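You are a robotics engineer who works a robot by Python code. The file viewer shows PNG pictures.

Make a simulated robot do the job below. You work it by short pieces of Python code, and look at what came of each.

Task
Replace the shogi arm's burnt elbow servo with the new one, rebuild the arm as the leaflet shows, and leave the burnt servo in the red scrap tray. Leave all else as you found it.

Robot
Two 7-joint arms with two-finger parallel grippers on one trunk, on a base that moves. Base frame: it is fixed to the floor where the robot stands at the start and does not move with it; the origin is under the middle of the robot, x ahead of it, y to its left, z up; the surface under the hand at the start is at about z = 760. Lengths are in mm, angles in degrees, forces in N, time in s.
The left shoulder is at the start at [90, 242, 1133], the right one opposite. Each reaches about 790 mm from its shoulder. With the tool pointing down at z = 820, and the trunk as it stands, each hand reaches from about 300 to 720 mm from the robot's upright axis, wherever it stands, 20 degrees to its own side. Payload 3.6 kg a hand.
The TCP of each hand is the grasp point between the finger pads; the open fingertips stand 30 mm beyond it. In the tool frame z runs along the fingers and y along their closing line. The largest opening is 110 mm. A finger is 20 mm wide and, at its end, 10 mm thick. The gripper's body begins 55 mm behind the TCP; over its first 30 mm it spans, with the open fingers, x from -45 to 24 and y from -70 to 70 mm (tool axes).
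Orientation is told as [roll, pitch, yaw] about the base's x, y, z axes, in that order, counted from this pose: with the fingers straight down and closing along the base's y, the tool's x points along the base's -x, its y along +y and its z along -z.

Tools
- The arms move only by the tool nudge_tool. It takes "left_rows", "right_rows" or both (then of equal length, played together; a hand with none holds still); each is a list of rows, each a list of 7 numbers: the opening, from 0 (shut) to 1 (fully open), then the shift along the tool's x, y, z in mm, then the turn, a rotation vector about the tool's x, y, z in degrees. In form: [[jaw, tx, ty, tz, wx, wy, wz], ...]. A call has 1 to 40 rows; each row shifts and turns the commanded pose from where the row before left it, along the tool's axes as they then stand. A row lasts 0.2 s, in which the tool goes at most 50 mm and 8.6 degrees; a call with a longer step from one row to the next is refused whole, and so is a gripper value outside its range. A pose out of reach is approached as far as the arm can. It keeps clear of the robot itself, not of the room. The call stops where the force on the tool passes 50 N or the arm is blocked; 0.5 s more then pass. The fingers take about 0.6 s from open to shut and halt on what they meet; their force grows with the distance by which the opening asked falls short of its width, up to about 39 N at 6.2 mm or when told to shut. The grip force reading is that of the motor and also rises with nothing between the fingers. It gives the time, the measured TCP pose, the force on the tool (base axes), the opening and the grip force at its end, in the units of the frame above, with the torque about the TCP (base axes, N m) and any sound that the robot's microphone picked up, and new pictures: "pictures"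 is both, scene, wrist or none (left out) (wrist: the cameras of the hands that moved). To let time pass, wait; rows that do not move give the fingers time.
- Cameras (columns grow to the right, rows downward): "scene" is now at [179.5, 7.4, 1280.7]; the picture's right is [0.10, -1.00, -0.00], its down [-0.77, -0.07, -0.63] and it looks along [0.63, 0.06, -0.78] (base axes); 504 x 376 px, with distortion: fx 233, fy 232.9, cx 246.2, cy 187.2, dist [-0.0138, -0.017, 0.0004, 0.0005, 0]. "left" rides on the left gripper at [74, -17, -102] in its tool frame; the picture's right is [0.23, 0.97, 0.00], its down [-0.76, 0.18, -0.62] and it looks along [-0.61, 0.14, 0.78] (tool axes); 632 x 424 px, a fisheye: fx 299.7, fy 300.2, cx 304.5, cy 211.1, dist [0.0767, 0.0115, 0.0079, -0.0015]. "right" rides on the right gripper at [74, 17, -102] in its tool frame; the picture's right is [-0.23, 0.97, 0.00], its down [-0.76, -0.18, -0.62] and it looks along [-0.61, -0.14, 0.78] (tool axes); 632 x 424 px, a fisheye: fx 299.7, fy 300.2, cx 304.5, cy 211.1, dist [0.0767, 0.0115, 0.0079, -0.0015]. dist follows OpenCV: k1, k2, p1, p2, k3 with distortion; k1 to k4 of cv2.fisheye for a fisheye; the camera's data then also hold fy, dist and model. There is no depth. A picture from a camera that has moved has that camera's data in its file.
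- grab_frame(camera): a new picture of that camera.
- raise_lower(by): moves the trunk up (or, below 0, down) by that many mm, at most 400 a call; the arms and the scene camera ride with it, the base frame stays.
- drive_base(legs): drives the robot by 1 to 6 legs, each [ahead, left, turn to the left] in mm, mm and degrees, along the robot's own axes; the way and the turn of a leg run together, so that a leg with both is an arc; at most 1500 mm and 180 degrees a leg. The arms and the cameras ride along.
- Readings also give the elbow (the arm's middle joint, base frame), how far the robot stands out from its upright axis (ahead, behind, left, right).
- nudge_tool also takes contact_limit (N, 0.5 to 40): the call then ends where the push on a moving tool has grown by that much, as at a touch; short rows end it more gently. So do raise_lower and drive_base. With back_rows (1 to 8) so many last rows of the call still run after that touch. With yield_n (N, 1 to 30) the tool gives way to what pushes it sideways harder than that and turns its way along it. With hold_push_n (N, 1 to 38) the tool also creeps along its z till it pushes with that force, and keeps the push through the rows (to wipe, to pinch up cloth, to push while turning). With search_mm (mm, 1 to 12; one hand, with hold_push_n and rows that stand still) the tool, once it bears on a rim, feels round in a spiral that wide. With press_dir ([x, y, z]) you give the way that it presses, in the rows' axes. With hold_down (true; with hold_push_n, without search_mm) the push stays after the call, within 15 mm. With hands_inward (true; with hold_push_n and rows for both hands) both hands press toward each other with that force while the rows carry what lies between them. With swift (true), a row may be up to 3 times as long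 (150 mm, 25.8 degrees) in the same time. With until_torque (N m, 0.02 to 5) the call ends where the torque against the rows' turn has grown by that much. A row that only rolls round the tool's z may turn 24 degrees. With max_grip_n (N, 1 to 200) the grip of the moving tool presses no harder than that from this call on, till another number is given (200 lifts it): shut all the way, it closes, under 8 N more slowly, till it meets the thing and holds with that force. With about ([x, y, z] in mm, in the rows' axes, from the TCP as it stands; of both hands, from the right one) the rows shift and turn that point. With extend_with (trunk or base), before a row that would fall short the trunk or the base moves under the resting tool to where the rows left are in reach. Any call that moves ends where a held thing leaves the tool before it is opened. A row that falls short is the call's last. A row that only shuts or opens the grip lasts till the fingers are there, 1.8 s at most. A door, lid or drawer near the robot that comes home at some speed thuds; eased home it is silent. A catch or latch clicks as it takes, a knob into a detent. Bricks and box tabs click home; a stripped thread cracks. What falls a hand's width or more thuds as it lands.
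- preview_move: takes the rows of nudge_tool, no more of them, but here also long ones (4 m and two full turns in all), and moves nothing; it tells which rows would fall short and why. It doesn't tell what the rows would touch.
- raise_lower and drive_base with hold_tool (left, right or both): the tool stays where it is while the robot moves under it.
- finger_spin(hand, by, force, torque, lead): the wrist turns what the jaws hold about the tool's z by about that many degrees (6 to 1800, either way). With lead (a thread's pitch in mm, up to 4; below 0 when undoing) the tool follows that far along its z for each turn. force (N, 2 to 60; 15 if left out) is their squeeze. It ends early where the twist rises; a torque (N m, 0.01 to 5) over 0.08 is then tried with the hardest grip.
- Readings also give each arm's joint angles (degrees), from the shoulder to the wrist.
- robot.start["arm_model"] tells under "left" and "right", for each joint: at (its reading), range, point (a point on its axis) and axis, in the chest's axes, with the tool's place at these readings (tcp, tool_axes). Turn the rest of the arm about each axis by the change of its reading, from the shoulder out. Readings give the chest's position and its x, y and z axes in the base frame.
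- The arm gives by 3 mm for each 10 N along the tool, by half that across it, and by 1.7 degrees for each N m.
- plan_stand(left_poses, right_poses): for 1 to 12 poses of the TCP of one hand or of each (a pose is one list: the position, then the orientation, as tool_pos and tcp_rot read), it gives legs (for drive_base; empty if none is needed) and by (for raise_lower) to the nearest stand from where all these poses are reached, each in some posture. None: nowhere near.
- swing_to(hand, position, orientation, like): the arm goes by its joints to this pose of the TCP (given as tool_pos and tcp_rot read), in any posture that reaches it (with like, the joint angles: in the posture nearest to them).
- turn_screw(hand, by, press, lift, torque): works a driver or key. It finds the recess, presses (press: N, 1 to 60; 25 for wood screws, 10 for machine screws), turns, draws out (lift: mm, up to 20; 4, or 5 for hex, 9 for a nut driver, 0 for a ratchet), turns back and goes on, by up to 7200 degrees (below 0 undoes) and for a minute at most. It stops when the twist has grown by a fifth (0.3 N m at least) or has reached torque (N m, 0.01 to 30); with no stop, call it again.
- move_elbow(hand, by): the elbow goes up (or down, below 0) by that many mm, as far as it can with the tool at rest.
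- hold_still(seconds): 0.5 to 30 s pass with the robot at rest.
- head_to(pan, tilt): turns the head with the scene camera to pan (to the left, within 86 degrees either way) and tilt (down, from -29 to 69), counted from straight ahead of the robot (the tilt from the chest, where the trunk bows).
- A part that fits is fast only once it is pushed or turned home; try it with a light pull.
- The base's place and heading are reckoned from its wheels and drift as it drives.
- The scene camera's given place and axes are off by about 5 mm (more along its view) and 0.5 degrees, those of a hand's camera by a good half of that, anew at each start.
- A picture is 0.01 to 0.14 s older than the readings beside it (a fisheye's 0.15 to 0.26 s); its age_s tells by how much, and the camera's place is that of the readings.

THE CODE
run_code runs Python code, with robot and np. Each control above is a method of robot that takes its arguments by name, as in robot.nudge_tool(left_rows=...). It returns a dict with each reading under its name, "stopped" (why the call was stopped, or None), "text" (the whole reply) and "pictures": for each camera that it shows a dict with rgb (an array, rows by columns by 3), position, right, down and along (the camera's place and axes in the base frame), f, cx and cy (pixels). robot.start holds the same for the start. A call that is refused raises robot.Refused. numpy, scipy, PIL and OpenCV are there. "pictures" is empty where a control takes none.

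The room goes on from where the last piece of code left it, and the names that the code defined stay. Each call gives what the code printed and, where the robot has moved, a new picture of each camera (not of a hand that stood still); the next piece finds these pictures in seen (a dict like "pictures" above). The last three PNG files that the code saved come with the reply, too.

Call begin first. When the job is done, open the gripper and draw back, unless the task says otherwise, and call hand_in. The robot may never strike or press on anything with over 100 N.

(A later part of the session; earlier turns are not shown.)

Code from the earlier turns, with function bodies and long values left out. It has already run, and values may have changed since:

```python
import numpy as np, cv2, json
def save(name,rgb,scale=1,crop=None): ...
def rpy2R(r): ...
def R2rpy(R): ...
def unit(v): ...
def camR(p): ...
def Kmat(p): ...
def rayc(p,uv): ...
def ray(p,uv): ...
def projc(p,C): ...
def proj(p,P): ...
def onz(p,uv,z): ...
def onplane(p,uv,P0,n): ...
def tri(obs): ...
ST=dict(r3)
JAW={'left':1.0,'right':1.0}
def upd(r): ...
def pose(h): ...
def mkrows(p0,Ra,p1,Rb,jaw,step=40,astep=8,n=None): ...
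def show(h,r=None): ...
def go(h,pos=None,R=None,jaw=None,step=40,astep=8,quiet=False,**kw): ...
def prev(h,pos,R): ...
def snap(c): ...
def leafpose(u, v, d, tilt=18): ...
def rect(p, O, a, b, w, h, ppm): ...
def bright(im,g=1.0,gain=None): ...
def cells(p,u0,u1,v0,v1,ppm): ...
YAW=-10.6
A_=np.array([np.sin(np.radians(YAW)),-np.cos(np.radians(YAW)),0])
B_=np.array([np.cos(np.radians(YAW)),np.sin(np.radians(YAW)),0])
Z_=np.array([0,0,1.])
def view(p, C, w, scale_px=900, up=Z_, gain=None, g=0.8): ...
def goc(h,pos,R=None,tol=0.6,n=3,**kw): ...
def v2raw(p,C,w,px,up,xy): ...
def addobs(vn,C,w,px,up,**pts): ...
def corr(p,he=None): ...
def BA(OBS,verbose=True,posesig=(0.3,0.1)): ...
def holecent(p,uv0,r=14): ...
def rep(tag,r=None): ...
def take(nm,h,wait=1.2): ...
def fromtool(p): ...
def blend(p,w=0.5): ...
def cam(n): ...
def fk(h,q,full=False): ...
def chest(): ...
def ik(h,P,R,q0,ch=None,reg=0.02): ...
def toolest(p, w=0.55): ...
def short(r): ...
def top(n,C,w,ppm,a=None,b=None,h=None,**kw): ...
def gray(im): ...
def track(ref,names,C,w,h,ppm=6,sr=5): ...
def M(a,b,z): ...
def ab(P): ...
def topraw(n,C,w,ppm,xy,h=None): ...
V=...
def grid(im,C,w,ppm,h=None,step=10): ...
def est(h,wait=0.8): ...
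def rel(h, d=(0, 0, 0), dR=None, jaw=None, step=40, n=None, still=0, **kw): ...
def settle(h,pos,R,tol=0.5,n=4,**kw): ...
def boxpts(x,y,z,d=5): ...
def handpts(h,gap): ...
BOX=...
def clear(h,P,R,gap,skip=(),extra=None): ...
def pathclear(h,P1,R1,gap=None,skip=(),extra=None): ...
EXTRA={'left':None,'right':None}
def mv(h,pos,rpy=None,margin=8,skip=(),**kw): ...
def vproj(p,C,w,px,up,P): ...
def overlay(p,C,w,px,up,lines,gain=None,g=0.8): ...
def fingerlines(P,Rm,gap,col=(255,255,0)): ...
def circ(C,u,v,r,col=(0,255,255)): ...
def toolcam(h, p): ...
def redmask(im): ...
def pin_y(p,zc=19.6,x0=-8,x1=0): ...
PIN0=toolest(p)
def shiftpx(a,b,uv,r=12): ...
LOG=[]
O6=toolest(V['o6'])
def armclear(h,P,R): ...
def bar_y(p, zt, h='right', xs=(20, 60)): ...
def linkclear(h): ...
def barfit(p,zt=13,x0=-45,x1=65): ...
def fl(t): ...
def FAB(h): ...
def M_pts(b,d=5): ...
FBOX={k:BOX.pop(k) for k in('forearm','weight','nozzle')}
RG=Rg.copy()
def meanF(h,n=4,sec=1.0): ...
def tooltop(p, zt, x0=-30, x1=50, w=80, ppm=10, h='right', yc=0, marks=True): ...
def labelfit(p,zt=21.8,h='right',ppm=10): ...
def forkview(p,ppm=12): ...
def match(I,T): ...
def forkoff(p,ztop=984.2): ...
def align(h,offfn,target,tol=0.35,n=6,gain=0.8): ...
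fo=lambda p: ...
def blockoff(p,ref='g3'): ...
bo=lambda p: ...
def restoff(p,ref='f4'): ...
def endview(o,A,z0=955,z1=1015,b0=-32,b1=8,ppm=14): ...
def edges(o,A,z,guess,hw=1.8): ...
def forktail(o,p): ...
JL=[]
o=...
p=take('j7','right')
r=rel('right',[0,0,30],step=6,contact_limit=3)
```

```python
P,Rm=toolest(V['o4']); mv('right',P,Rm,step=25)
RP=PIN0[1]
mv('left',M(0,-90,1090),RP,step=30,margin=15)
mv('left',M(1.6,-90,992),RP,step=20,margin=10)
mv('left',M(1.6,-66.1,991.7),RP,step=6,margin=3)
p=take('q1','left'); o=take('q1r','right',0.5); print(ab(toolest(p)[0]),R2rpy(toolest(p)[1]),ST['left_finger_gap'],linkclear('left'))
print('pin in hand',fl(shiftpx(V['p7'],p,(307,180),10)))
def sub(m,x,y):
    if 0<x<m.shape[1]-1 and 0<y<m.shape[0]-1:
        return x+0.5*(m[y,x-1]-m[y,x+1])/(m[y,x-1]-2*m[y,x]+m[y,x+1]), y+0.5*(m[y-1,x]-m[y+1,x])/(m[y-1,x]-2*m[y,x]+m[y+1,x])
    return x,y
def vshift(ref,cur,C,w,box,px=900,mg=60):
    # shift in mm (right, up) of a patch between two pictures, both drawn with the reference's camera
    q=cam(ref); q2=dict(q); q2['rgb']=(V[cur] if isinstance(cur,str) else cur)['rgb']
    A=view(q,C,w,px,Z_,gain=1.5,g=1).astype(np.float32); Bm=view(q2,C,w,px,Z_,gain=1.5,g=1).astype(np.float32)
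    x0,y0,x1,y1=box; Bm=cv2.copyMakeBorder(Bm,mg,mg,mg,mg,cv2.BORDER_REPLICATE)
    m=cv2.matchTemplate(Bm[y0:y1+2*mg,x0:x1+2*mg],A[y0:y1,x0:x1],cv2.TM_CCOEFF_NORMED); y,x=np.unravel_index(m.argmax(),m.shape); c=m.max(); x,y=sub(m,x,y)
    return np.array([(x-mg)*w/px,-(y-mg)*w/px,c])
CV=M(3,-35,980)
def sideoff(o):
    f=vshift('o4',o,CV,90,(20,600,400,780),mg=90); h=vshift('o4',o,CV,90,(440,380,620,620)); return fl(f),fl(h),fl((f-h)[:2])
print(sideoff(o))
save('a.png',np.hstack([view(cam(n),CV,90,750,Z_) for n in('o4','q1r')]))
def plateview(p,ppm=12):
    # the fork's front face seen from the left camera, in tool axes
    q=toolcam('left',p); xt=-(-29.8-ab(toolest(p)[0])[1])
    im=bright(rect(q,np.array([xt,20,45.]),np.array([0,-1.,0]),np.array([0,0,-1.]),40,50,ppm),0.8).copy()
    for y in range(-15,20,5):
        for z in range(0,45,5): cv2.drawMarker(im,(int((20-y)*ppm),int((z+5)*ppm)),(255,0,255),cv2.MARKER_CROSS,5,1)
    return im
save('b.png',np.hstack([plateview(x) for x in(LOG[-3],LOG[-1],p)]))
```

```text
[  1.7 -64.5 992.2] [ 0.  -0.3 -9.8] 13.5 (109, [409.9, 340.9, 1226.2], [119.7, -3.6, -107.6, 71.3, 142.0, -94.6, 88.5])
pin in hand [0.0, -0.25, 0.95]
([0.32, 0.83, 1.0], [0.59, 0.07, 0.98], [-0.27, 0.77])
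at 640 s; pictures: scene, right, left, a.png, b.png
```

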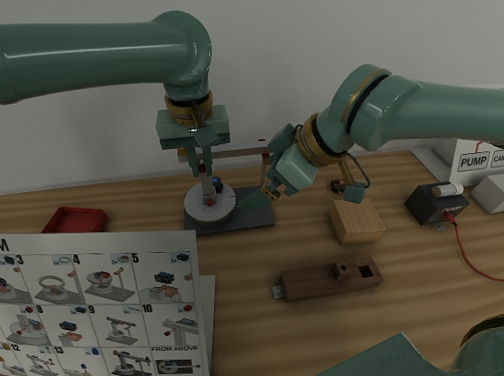

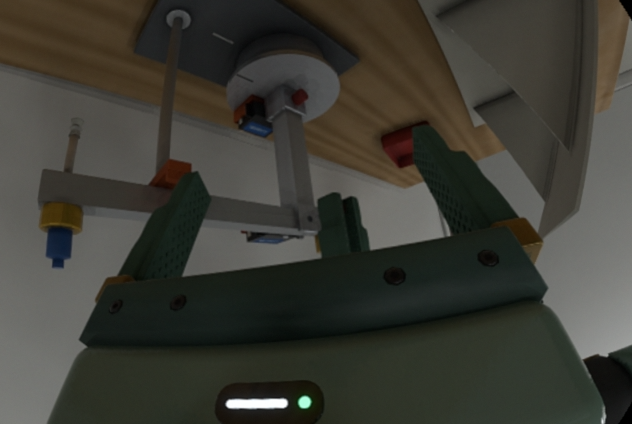

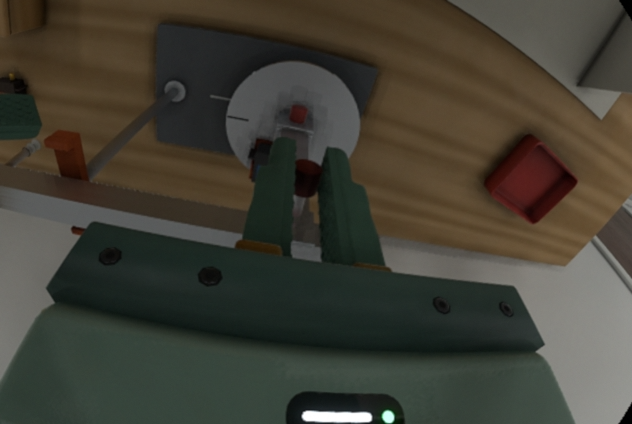

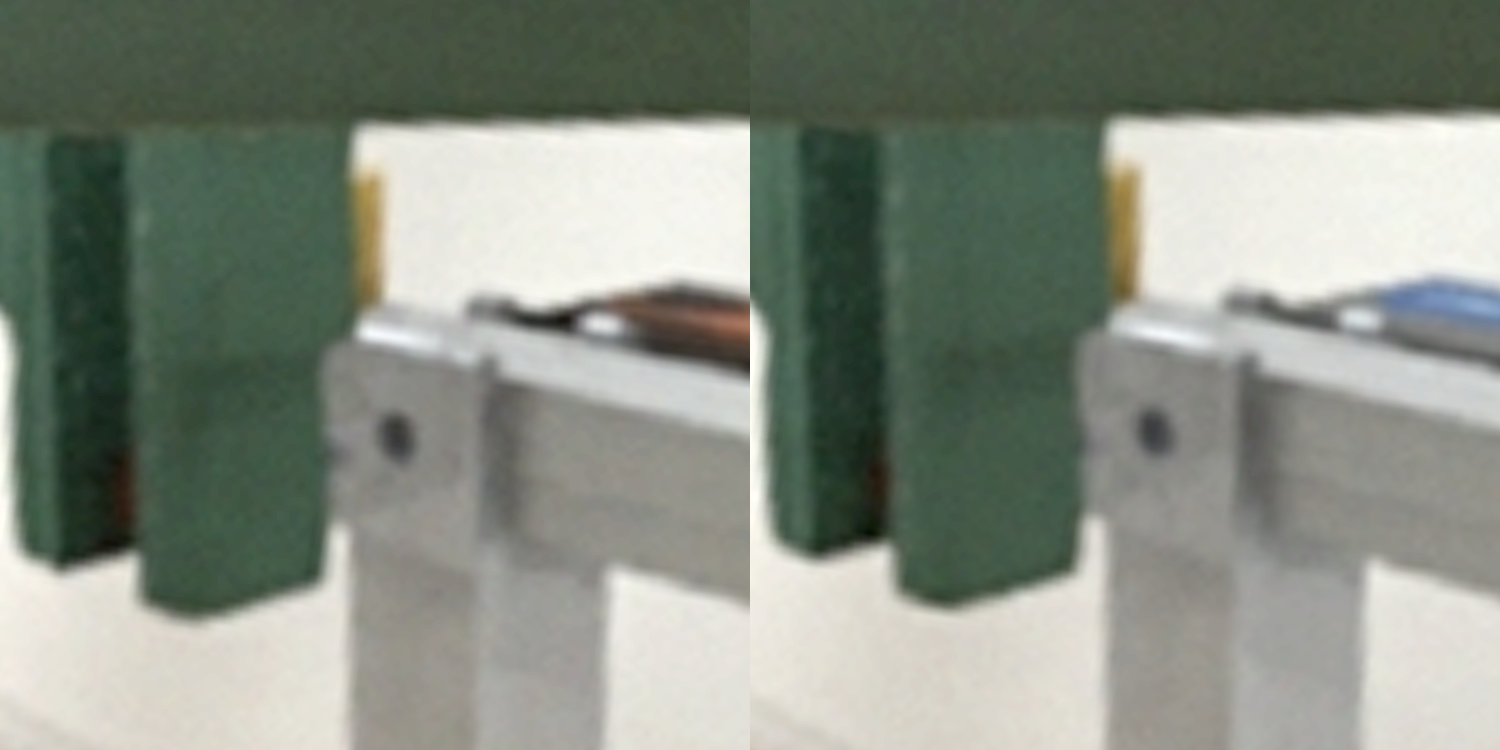

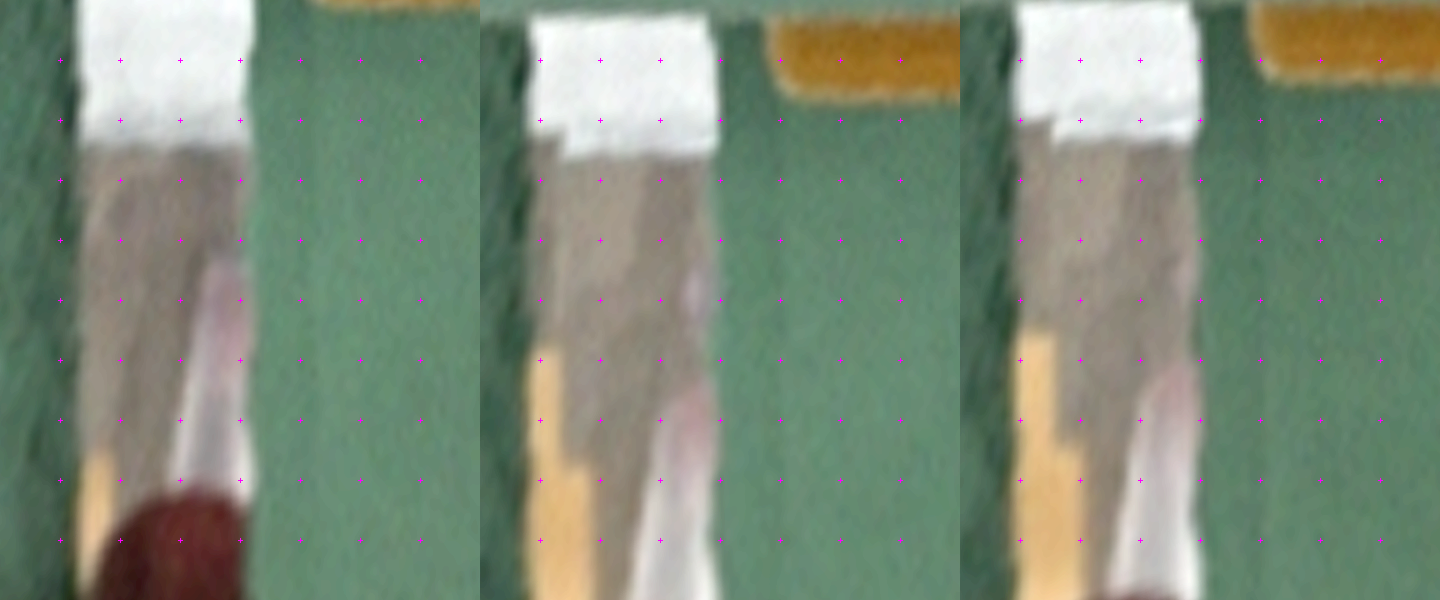

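```python
def coledge(p,xt=None):
    q=toolcam('left',p); 
    if xt is None: xt=ab(toolest(p)[0])[1]+29.8
    im=rect(q,np.array([xt-3.5,15,52.]),np.array([0,-1.,0]),np.array([0,0,-1.]),9,8,20).astype(float)
    f=(im[...,0]-im[...,2]).mean(0); g_=-np.gradient(cv2.GaussianBlur(f[None],(0,0),3)[0]); i=np.argmax(g_)
    return round(15-i/20,2),round(g_[i],2)
print([fl(coledge(x)) for x in LOG[-6:]],coledge(V['q1']))
q=cam('o4'); dv=unit(CV-q['position']); rv_=unit(np.cross(dv,Z_)); uv_=np.cross(rv_,dv)
print(fl([rv_@A_,rv_@B_,rv_[2]]),fl([uv_@A_,uv_@B_,uv_[2]]))
def fingerpos(o):
    # shift of the left finger tips against the fork, relative to picture o4
    f=vshift('o4',o,CV,90,(150,640,400,780),mg=220); h=vshift('o4',o,CV,90,(540,400,700,700)); return f,h
f,h=fingerpos('o3'); print('home',fl(f),fl(h))
# the finger's tip corner in o4, and where it would be after a pure move along B
P4,R4=toolest(LOG[-1]); tip=P4+R4@np.array([0,-12,30.])
for dB in (0,22,23.4,25): print(dB,fl((vproj(q,CV,90,900,Z_,tip+dB*B_)-vproj(q,CV,90,900,Z_,tip))[0]*[0.1,-0.1]))
```

```text
[[10.85, 0.04], [10.4, 0.04], [11.45, 0.01], [12.45, 0.19], [11.85, 0.38], [11.9, 0.55]] (np.float64(10.85), np.float64(0.5))
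[0.67, 0.74, 0.0] [-0.18, 0.16, 0.97]
home [20.37, 6.1, 0.84] [2.85, -0.22, 0.79]
0 [0.0, -0.0]
22 [17.87, 5.06]
23.4 [18.94, 5.37]
25 [20.16, 5.71]
at 640 s; pictures: none, as the robot has not moved
```

```python
def pinstate(tag=''):
    p=take('q2','left',1.0); o=take('q2r','right',0.5); P,Rm=toolest(p)
    f=vshift('o4',o,CV,90,(20,600,330,780),mg=220); h=vshift('o4',o,CV,90,(600,420,880,620)); s_=vshift('q1r',o,CV,90,(620,310,890,430))
    b=vshift('o4',o,M(3,-35,835),90,(250,250,650,650))
    print(tag,ab(P),R2rpy(Rm),'col',fl(coledge(p)),'finger',fl(f),'servo',fl(s_),'base',fl(b),FAB('left')[1]); return p,o
p,o=pinstate()
rel('left',1.0*A_-0.2*Z_+2.5*B_,step=1.0); p,o=pinstate()
rel('left',1.5*B_,step=0.5,contact_limit=1.5); p,o=pinstate()
save('a.png',view(cam(o),CV,90,900,Z_))
save('b.png',np.hstack([plateview(x) for x in(LOG[-3],LOG[-2],p)]))
```

```text
[  1.7 -64.5 992.2] [ 0.  -0.3 -9.8] col [10.85, 0.55] finger [0.35, 0.8, 1.0] servo [0.0, -0.01, 1.0] base [0.11, 0.3, 0.99] [-0.31, 0.55, 0.3]
 [  2.2 -62.6 991.6] [-0.  -0.3 -9.8] col [11.05, 0.43] finger [2.51, 1.22, 1.0] servo [-0.02, -0.03, 1.0] base [0.1, 0.29, 0.99] [0.2, 0.55, -0.8]
 [  0.9 -60.5 992.2] [ 0.  -0.3 -9.8] col [13.1, 0.32] finger [4.05, 1.87, 1.0] servo [-0.01, -0.02, 1.0] base [0.09, 0.28, 0.99] [0.18, -0.98, 0.4]
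at 647 s; pictures: scene, left, a.png, b.png
```

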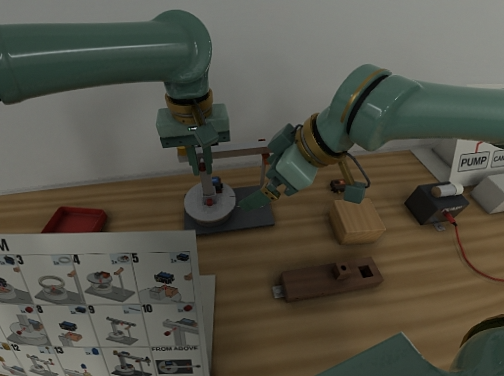

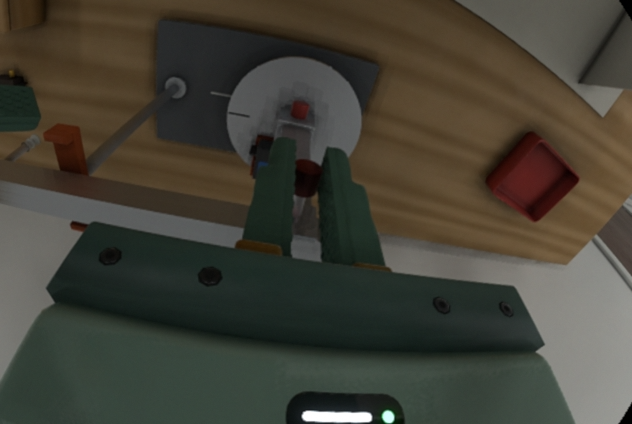

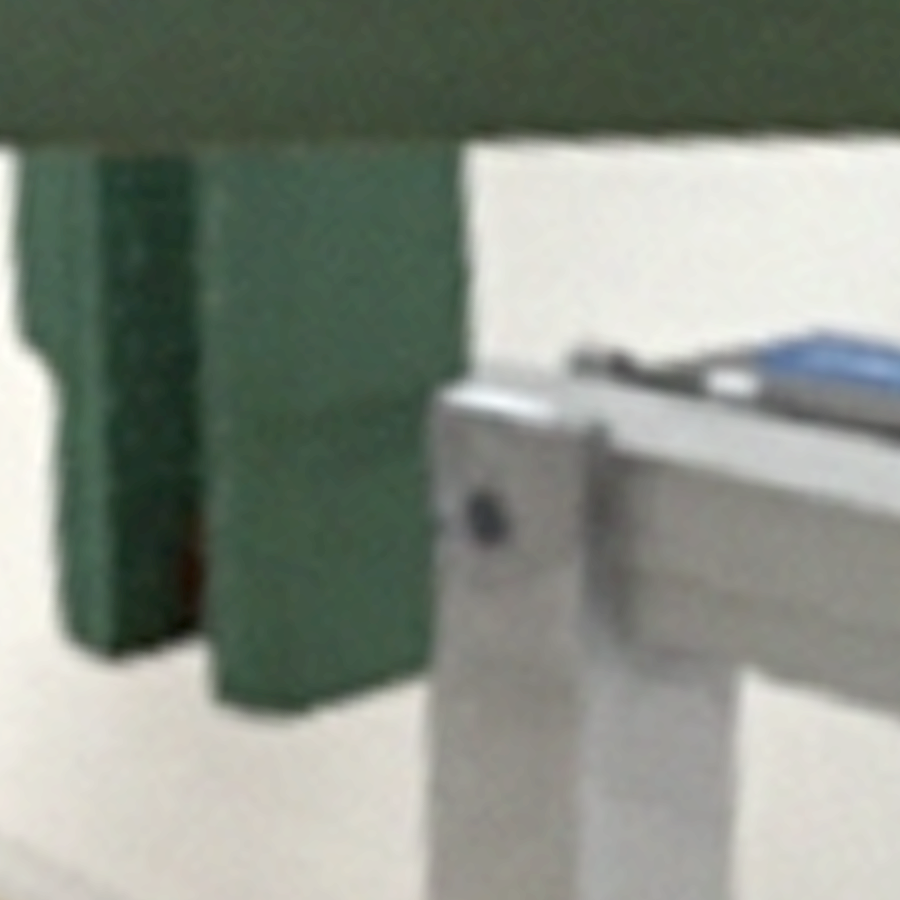

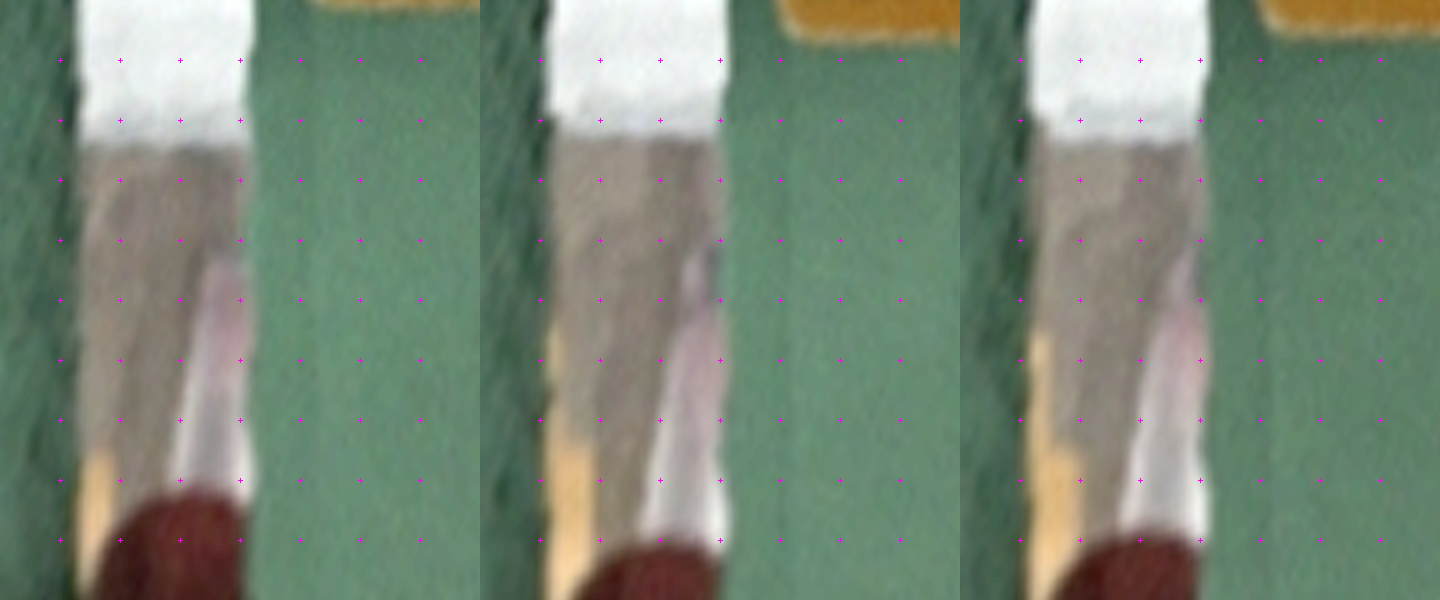

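```python
def coledge(p,xt=None):
    q=toolcam('left',p); 
    if xt is None: xt=ab(toolest(p)[0])[1]+29.8
    im=rect(q,np.array([xt,12.5,39.]),np.array([0,-1.,0]),np.array([0,0,-1.]),5,5,20).astype(float)
    f=(im[...,0]-im[...,2]).mean(0); g_=-np.gradient(cv2.GaussianBlur(f[None],(0,0),3)[0]); i=np.argmax(g_)
    return round(12.5-i/20,2),round(g_[i],2)
print([fl(coledge(x)) for x in LOG[-4:]],fl(coledge(V['q1'])),fl(coledge(p)))
ref=np.mean([coledge(x)[0] for x in LOG[-3:]])
for i in range(4):
    e=ref-coledge(p)[0]
    if abs(e)<0.25: break
    rel('left',e*A_); p,o=pinstate('side')
for d in (1.5,1.5,1.5):
    r=rel('left',d*B_,step=0.5,contact_limit=2); p,o=pinstate('in'); print(r['stopped'])
    if r['stopped']: break
save('a.png',view(cam(o),CV,90,900,Z_))
save('b.png',np.hstack([plateview(x) for x in(LOG[-4],LOG[-3],p)]))
```

```text
[[10.85, 0.27], [10.65, 0.66], [10.75, 0.75], [10.9, 0.63]] [9.85, 0.64] [10.1, 0.61]
side [  0.9 -60.5 992.2] [ 0.  -0.3 -9.8] col [10.6, 0.58] finger [4.07, 1.85, 1.0] servo [-0.02, -0.03, 1.0] base [0.09, 0.25, 0.99] [-0.15, 0.28, 0.6]
in [  2.4 -60.7 992.1] [-0.  -0.2 -9.8] col [11.35, 0.79] finger [5.63, 1.79, 1.0] servo [-0.01, -0.01, 1.0] base [0.11, 0.29, 0.99] [0.66, -0.28, -0.4]
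None
in [  3.5 -57.7 992.3] [-0.  -0.3 -9.8] col [11.2, 0.55] finger [7.76, 3.11, 0.99] servo [0.2, 0.0, 1.0] base [0.11, 0.3, 0.99] [0.14, -0.18, -0.6]
None
in [  2.7 -55.7 992.4] [-0.  -0.3 -9.8] col [10.8, 0.48] finger [8.75, 3.12, 0.99] servo [0.88, -0.0, 0.99] base [0.09, 0.28, 0.99] [0.16, 0.23, -0.3]
None
at 656 s; pictures: scene, left, a.png, b.png
```

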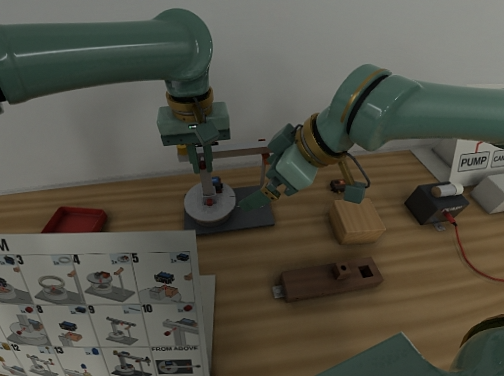

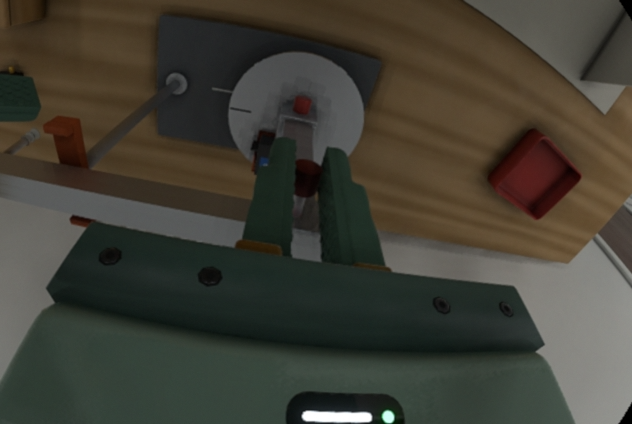

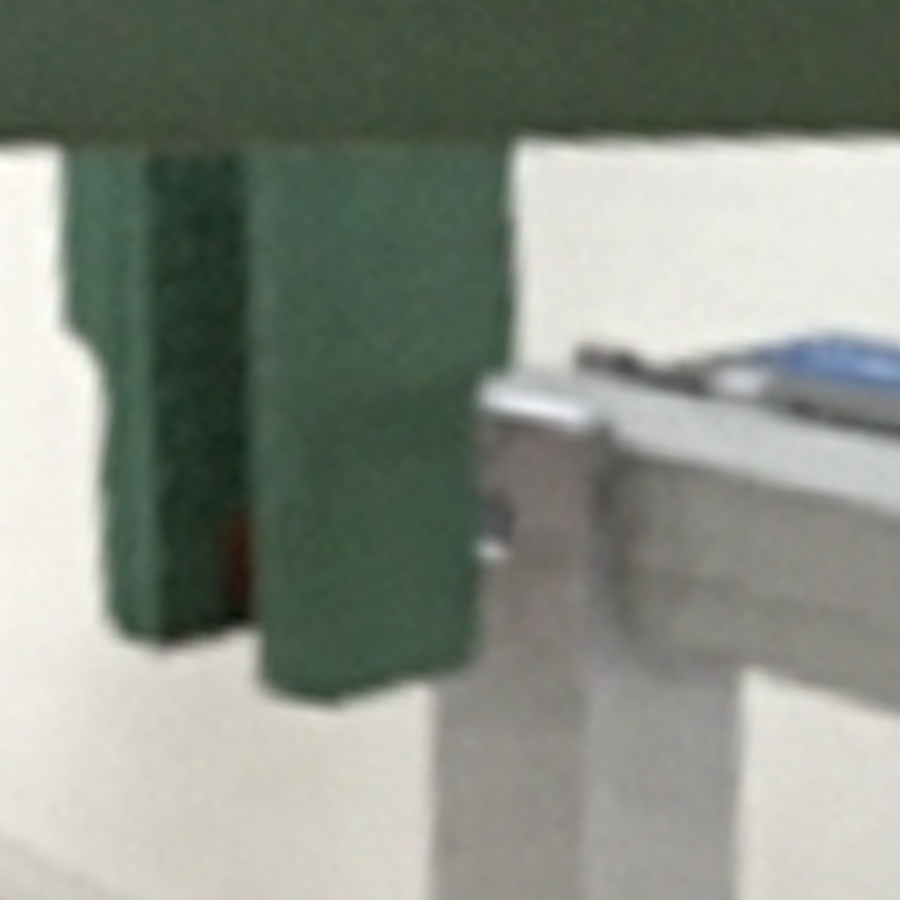

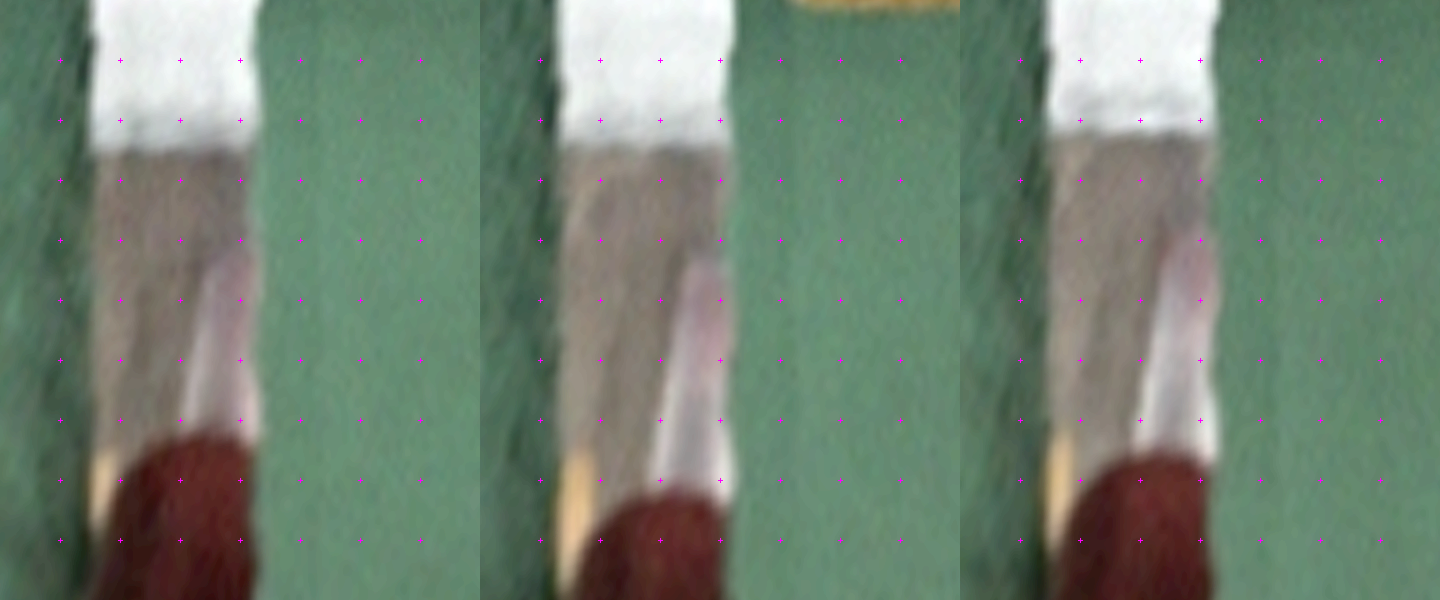

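```python
def dzest(o,p):
    f=vshift('o4',o,CV,90,(20,600,330,780),mg=220); b=vshift('o4',o,M(3,-35,835),90,(250,250,650,650)); f=f-b
    dA=coledge(p)[0]-ref if coledge(p)[1]>0.2 else 0; dB=(f[0]-0.73*dA)/0.81
    return fl([dA,dB,(f[1]-0.23*dB+0.19*dA)/1.03])
print(dzest(o,p))
rel('left',-1.5*B_-1.0*Z_,step=0.6); p,o=pinstate('back'); print(dzest(o,p))
save('a.png',view(cam(o),CV,90,900,Z_))
save('b.png',np.hstack([plateview(x) for x in(LOG[-4],LOG[-3],p)]))
```

```text
[0.03, 10.66, 0.38]
back [  1.6 -57.9 990.7] [ 0.1 -0.3 -9.8] col [10.55, 0.63] finger [6.67, 1.49, 1.0] servo [0.89, -0.01, 0.99] base [0.1, 0.28, 0.99] [-0.41, 0.02, 0.5]
[-0.22, 8.31, -0.73]
at 659 s; pictures: scene, a.png, b.png
```

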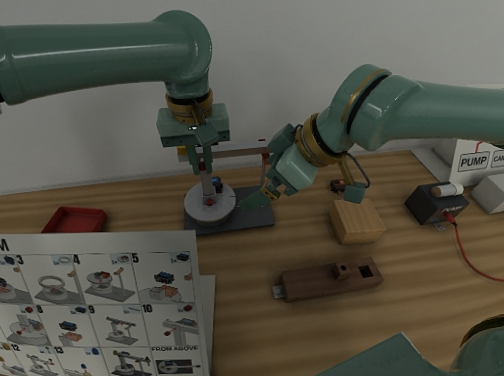

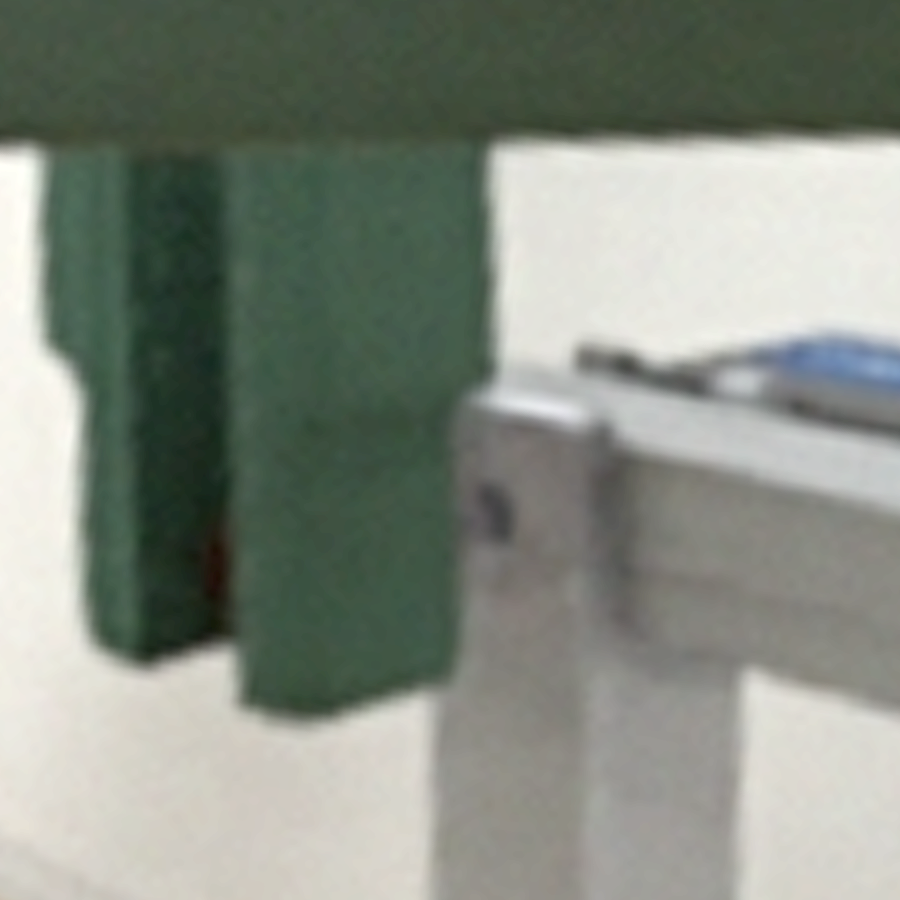

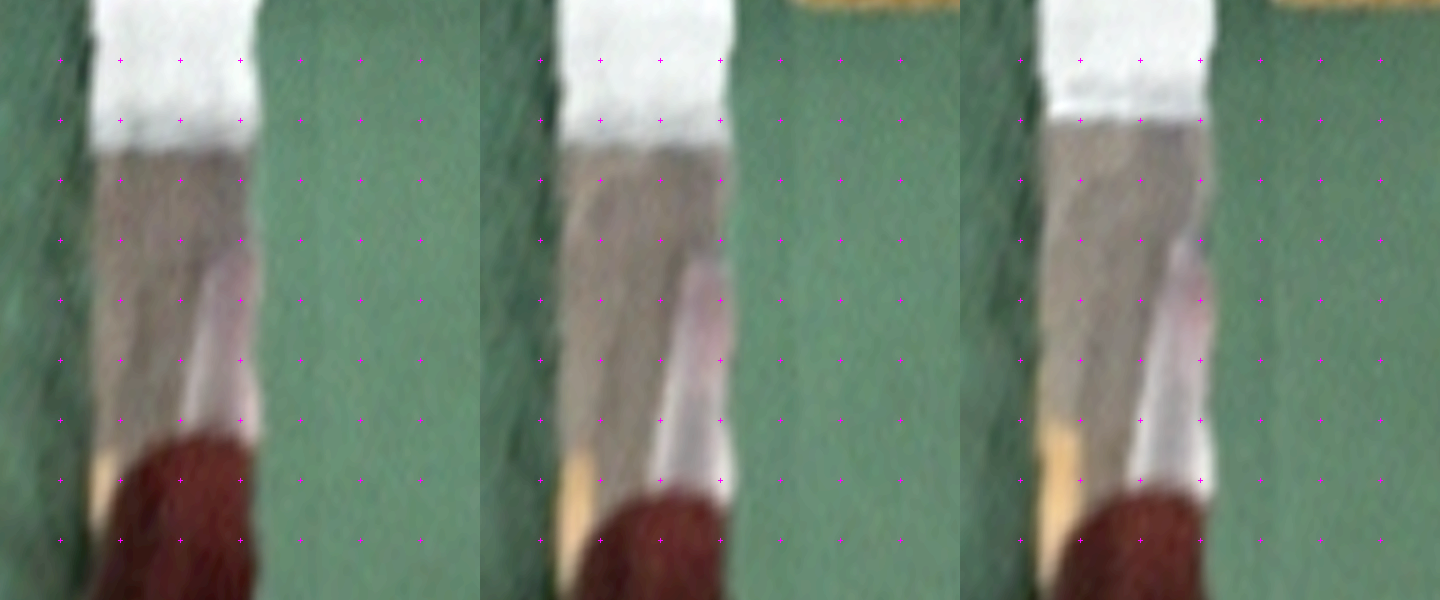

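```python
def servoshift(o): return vshift('q1r',o,CV,90,(620,310,890,430))[0]
s0=servoshift(o)
for d,dz,dA in ((1.2,0.3,0.1),(1.2,0,0),(1.2,0,0),(1.2,0,0)):
    r=rel('left',d*B_+dz*Z_+dA*A_,step=0.4,contact_limit=2); p,o=pinstate('in'); print(r['stopped'],dzest(o,p))
    if r['stopped'] or servoshift(o)>s0+0.5: break
save('a.png',view(cam(o),CV,90,900,Z_))
save('b.png',np.hstack([plateview(x) for x in(LOG[-5],LOG[-4],p)]))
```

```text
in [  2.8 -57.4 991.7] [ 0.1 -0.3 -9.8] col [10.5, 0.71] finger [7.79, 2.63, 0.99] servo [0.88, -0.01, 0.99] base [0.1, 0.29, 0.99] [1.24, 0.44, -0.3]
None [-0.27, 9.73, 0.05]
in [  2.5 -56.3 992. ] [-0.  -0.4 -9.8] col [10.8, 0.49] finger [8.83, 2.69, 0.99] servo [0.92, 0.01, 0.99] base [0.1, 0.29, 0.99] [-0.77, -0.76, -0.5]
None [0.03, 10.74, -0.06]
in [  2.  -54.9 991.9] [-0.  -0.3 -9.8] col [10.95, 0.36] finger [9.86, 2.73, 0.99] servo [1.09, 0.01, 0.99] base [0.1, 0.27, 0.99] [-0.96, -0.28, 0.8]
None [0.18, 11.89, -0.23]
in [  2.2 -53.9 991.6] [ 0.1 -0.3 -9.7] col [10.6, 0.2] finger [10.35, 2.35, 0.99] servo [1.02, 0.0, 0.99] base [0.11, 0.27, 0.99] [0.21, -0.57, 0.5]
None [0.0, 12.63, -0.8]
at 669 s; pictures: scene, left, a.png, b.png
```

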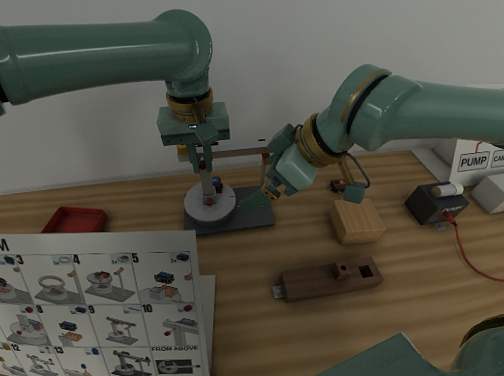

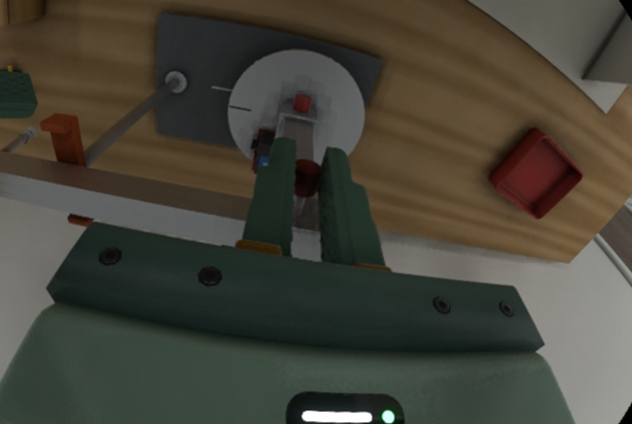

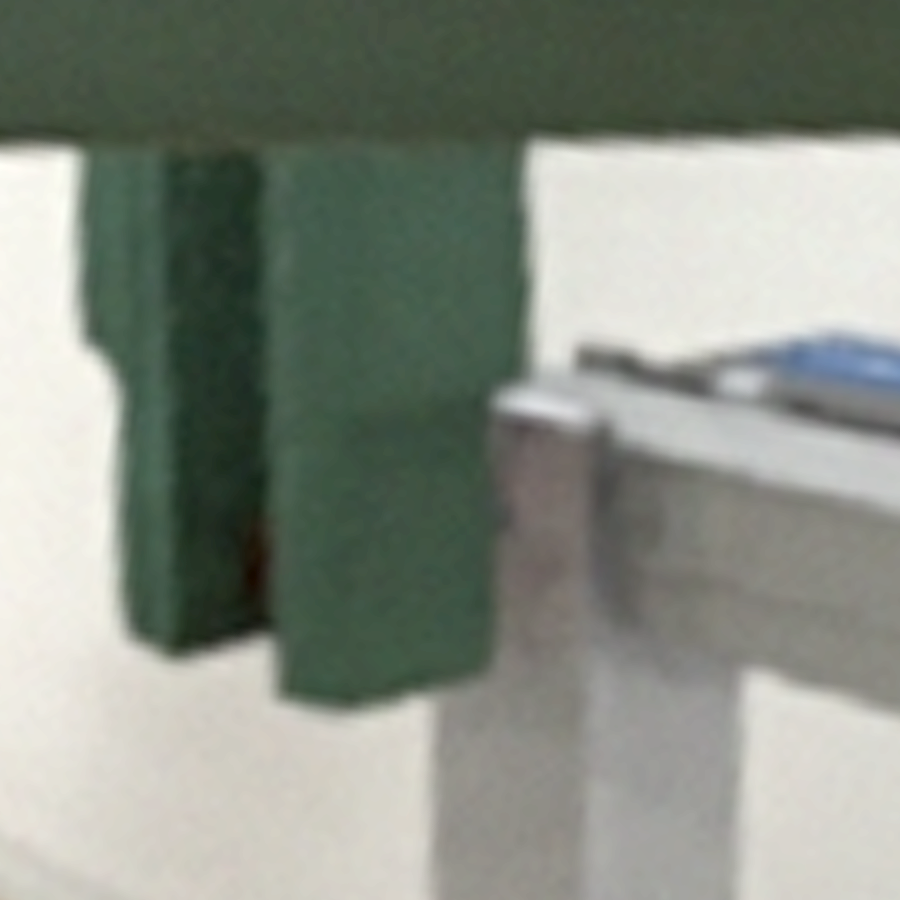

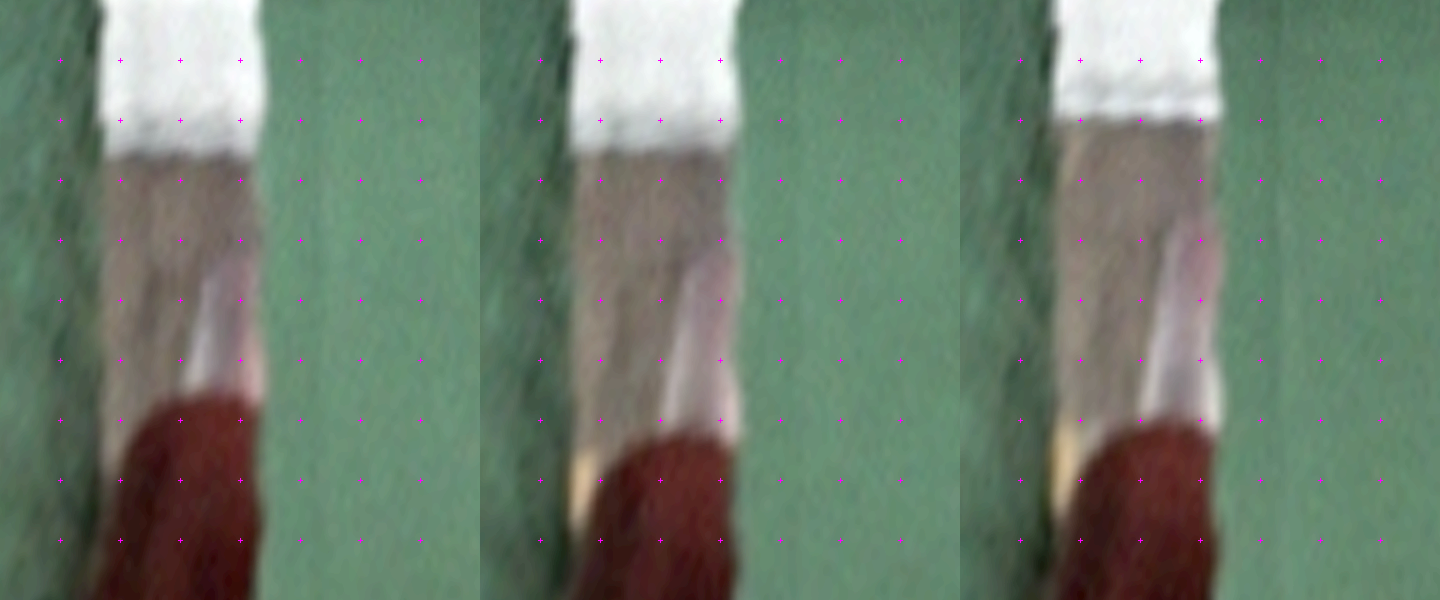

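```python
def pinstate(tag=''):
    p=take('q2','left',1.0); o=take('q2r','right',0.5); P,Rm=toolest(p)
    f=vshift('o4',o,CV,90,(20,620,260,780),mg=260); s_=vshift('q1r',o,CV,90,(650,310,890,430)); b=vshift('o4',o,M(3,-35,835),90,(250,250,650,650)); f=f-b*[1,1,0]
    fa=vshift('q1r',o,M(205,-15,985),80,(250,150,650,600))
    dB=f[0]/0.81
    print(tag,ab(P),'dB,dz',fl([dB,(f[1]-0.23*dB)/1.03,f[2]]),'servo',fl(s_),'nozzle',fl(fa),FAB('left')[1]); return p,o,s_[0]
p,o,s0=pinstate()
for d,dz in ((1.5,0.3),(1.5,0),(1.5,0),(1.5,0),(1.5,0),(1.5,0)):
    r=rel('left',d*B_+dz*Z_,step=0.5,contact_limit=2); p,o,s1=pinstate('in')
    if r['stopped'] or s1>s0+0.7: print(r['stopped']); break
save('a.png',view(cam(o),CV,90,900,Z_))
save('b.png',np.hstack([view(cam(x),M(3,-35,975),50,500,Z_) for x in(V['p6'],LOG[2],p)]))
```

```text
[  2.3 -53.9 991.5] dB,dz [12.75, -0.9, 0.99] servo [0.89, 0.0, 0.99] nozzle [0.01, -0.17, 1.0] [-0.2, -0.55, 0.5]
in [  2.2 -52.3 992.5] dB,dz [14.91, -0.09, 0.99] servo [1.59, 0.15, 0.98] nozzle [0.03, -0.29, 1.0] [1.14, -0.09, -1.3]
in [  3.  -50.9 992.4] dB,dz [16.61, 0.03, 0.99] servo [2.23, 0.24, 0.98] nozzle [0.01, -0.21, 1.0] [-0.1, -0.02, -1.1]
None
at 675 s; pictures: scene, left, a.png, b.png
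```

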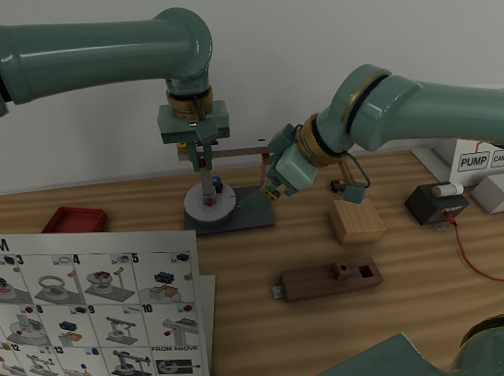

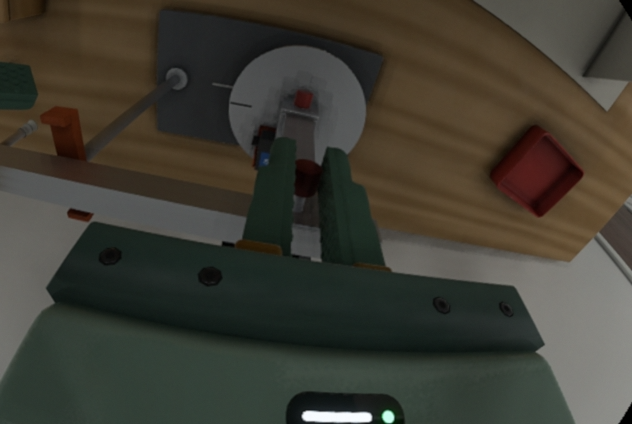

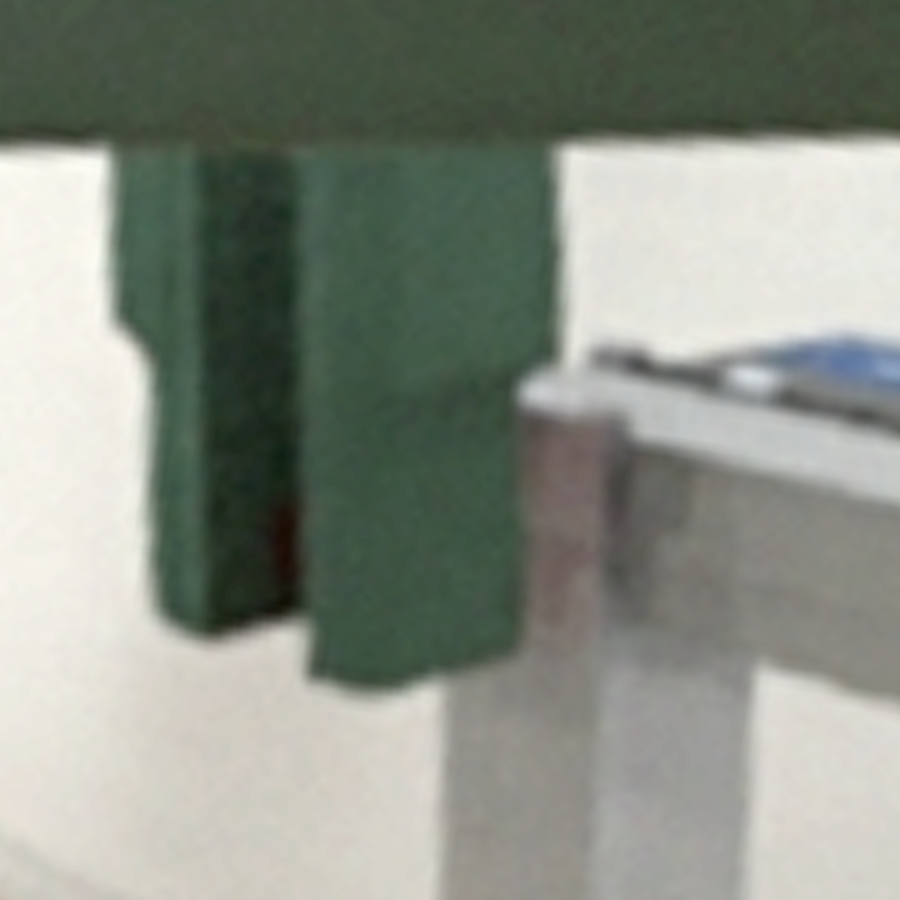

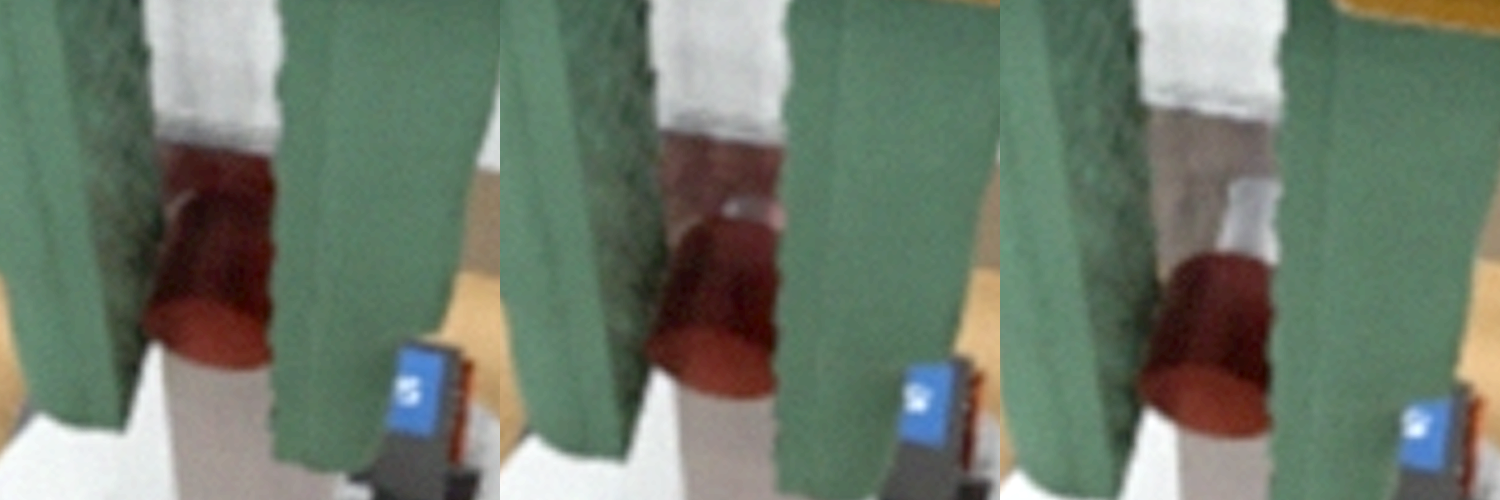

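```python
rel('left',-0.6*Z_); p,o,s0=pinstate('down'); print(meanF('left',4))
for d,dz in ((1.0,0),(1.0,0),(1.0,0),(1.0,0)):
    r=rel('left',d*B_+dz*Z_,step=0.5,contact_limit=2); p,o,s1=pinstate('in')
    if r['stopped'] or s1>3.0: print(r['stopped']); break
save('a.png',view(cam(o),CV,90,900,Z_))
save('b.png',np.hstack([view(cam(x),M(3,-35,975),50,500,Z_) for x in(V['p6'],LOG[2],p)]))
```

```text
down [  3.  -50.8 992.4] dB,dz [16.56, 0.04, 0.99] servo [2.23, 0.25, 0.98] nozzle [0.03, -0.21, 1.0] [0.59, 0.11, -1.6]
([-0.11, 0.57, -0.98], [-0.03, -0.0, -0.0])
in [  2.8 -48.9 991.8] dB,dz [17.2, 0.03, 0.99] servo [2.43, 0.22, 0.97] nozzle [0.05, -0.19, 1.0] [0.08, 0.12, -1.5]
in [  3.  -48.9 991.3] dB,dz [18.74, -0.3, 0.98] servo [2.33, 0.22, 0.97] nozzle [0.09, -0.34, 1.0] [0.59, 0.11, -0.5]
in [  2.5 -48.2 991.4] dB,dz [19.47, -0.61, 0.98] servo [2.28, 0.16, 0.97] nozzle [0.07, -0.32, 1.0] [0.74, -0.17, 1.4]
in [  2.4 -46.1 991.3] dB,dz [20.89, -0.63, 0.98] servo [2.23, 0.16, 0.97] nozzle [0.13, -0.41, 1.0] [-0.31, 0.04, 0.7]
at 691 s; pictures: scene, left, a.png, b.png
```

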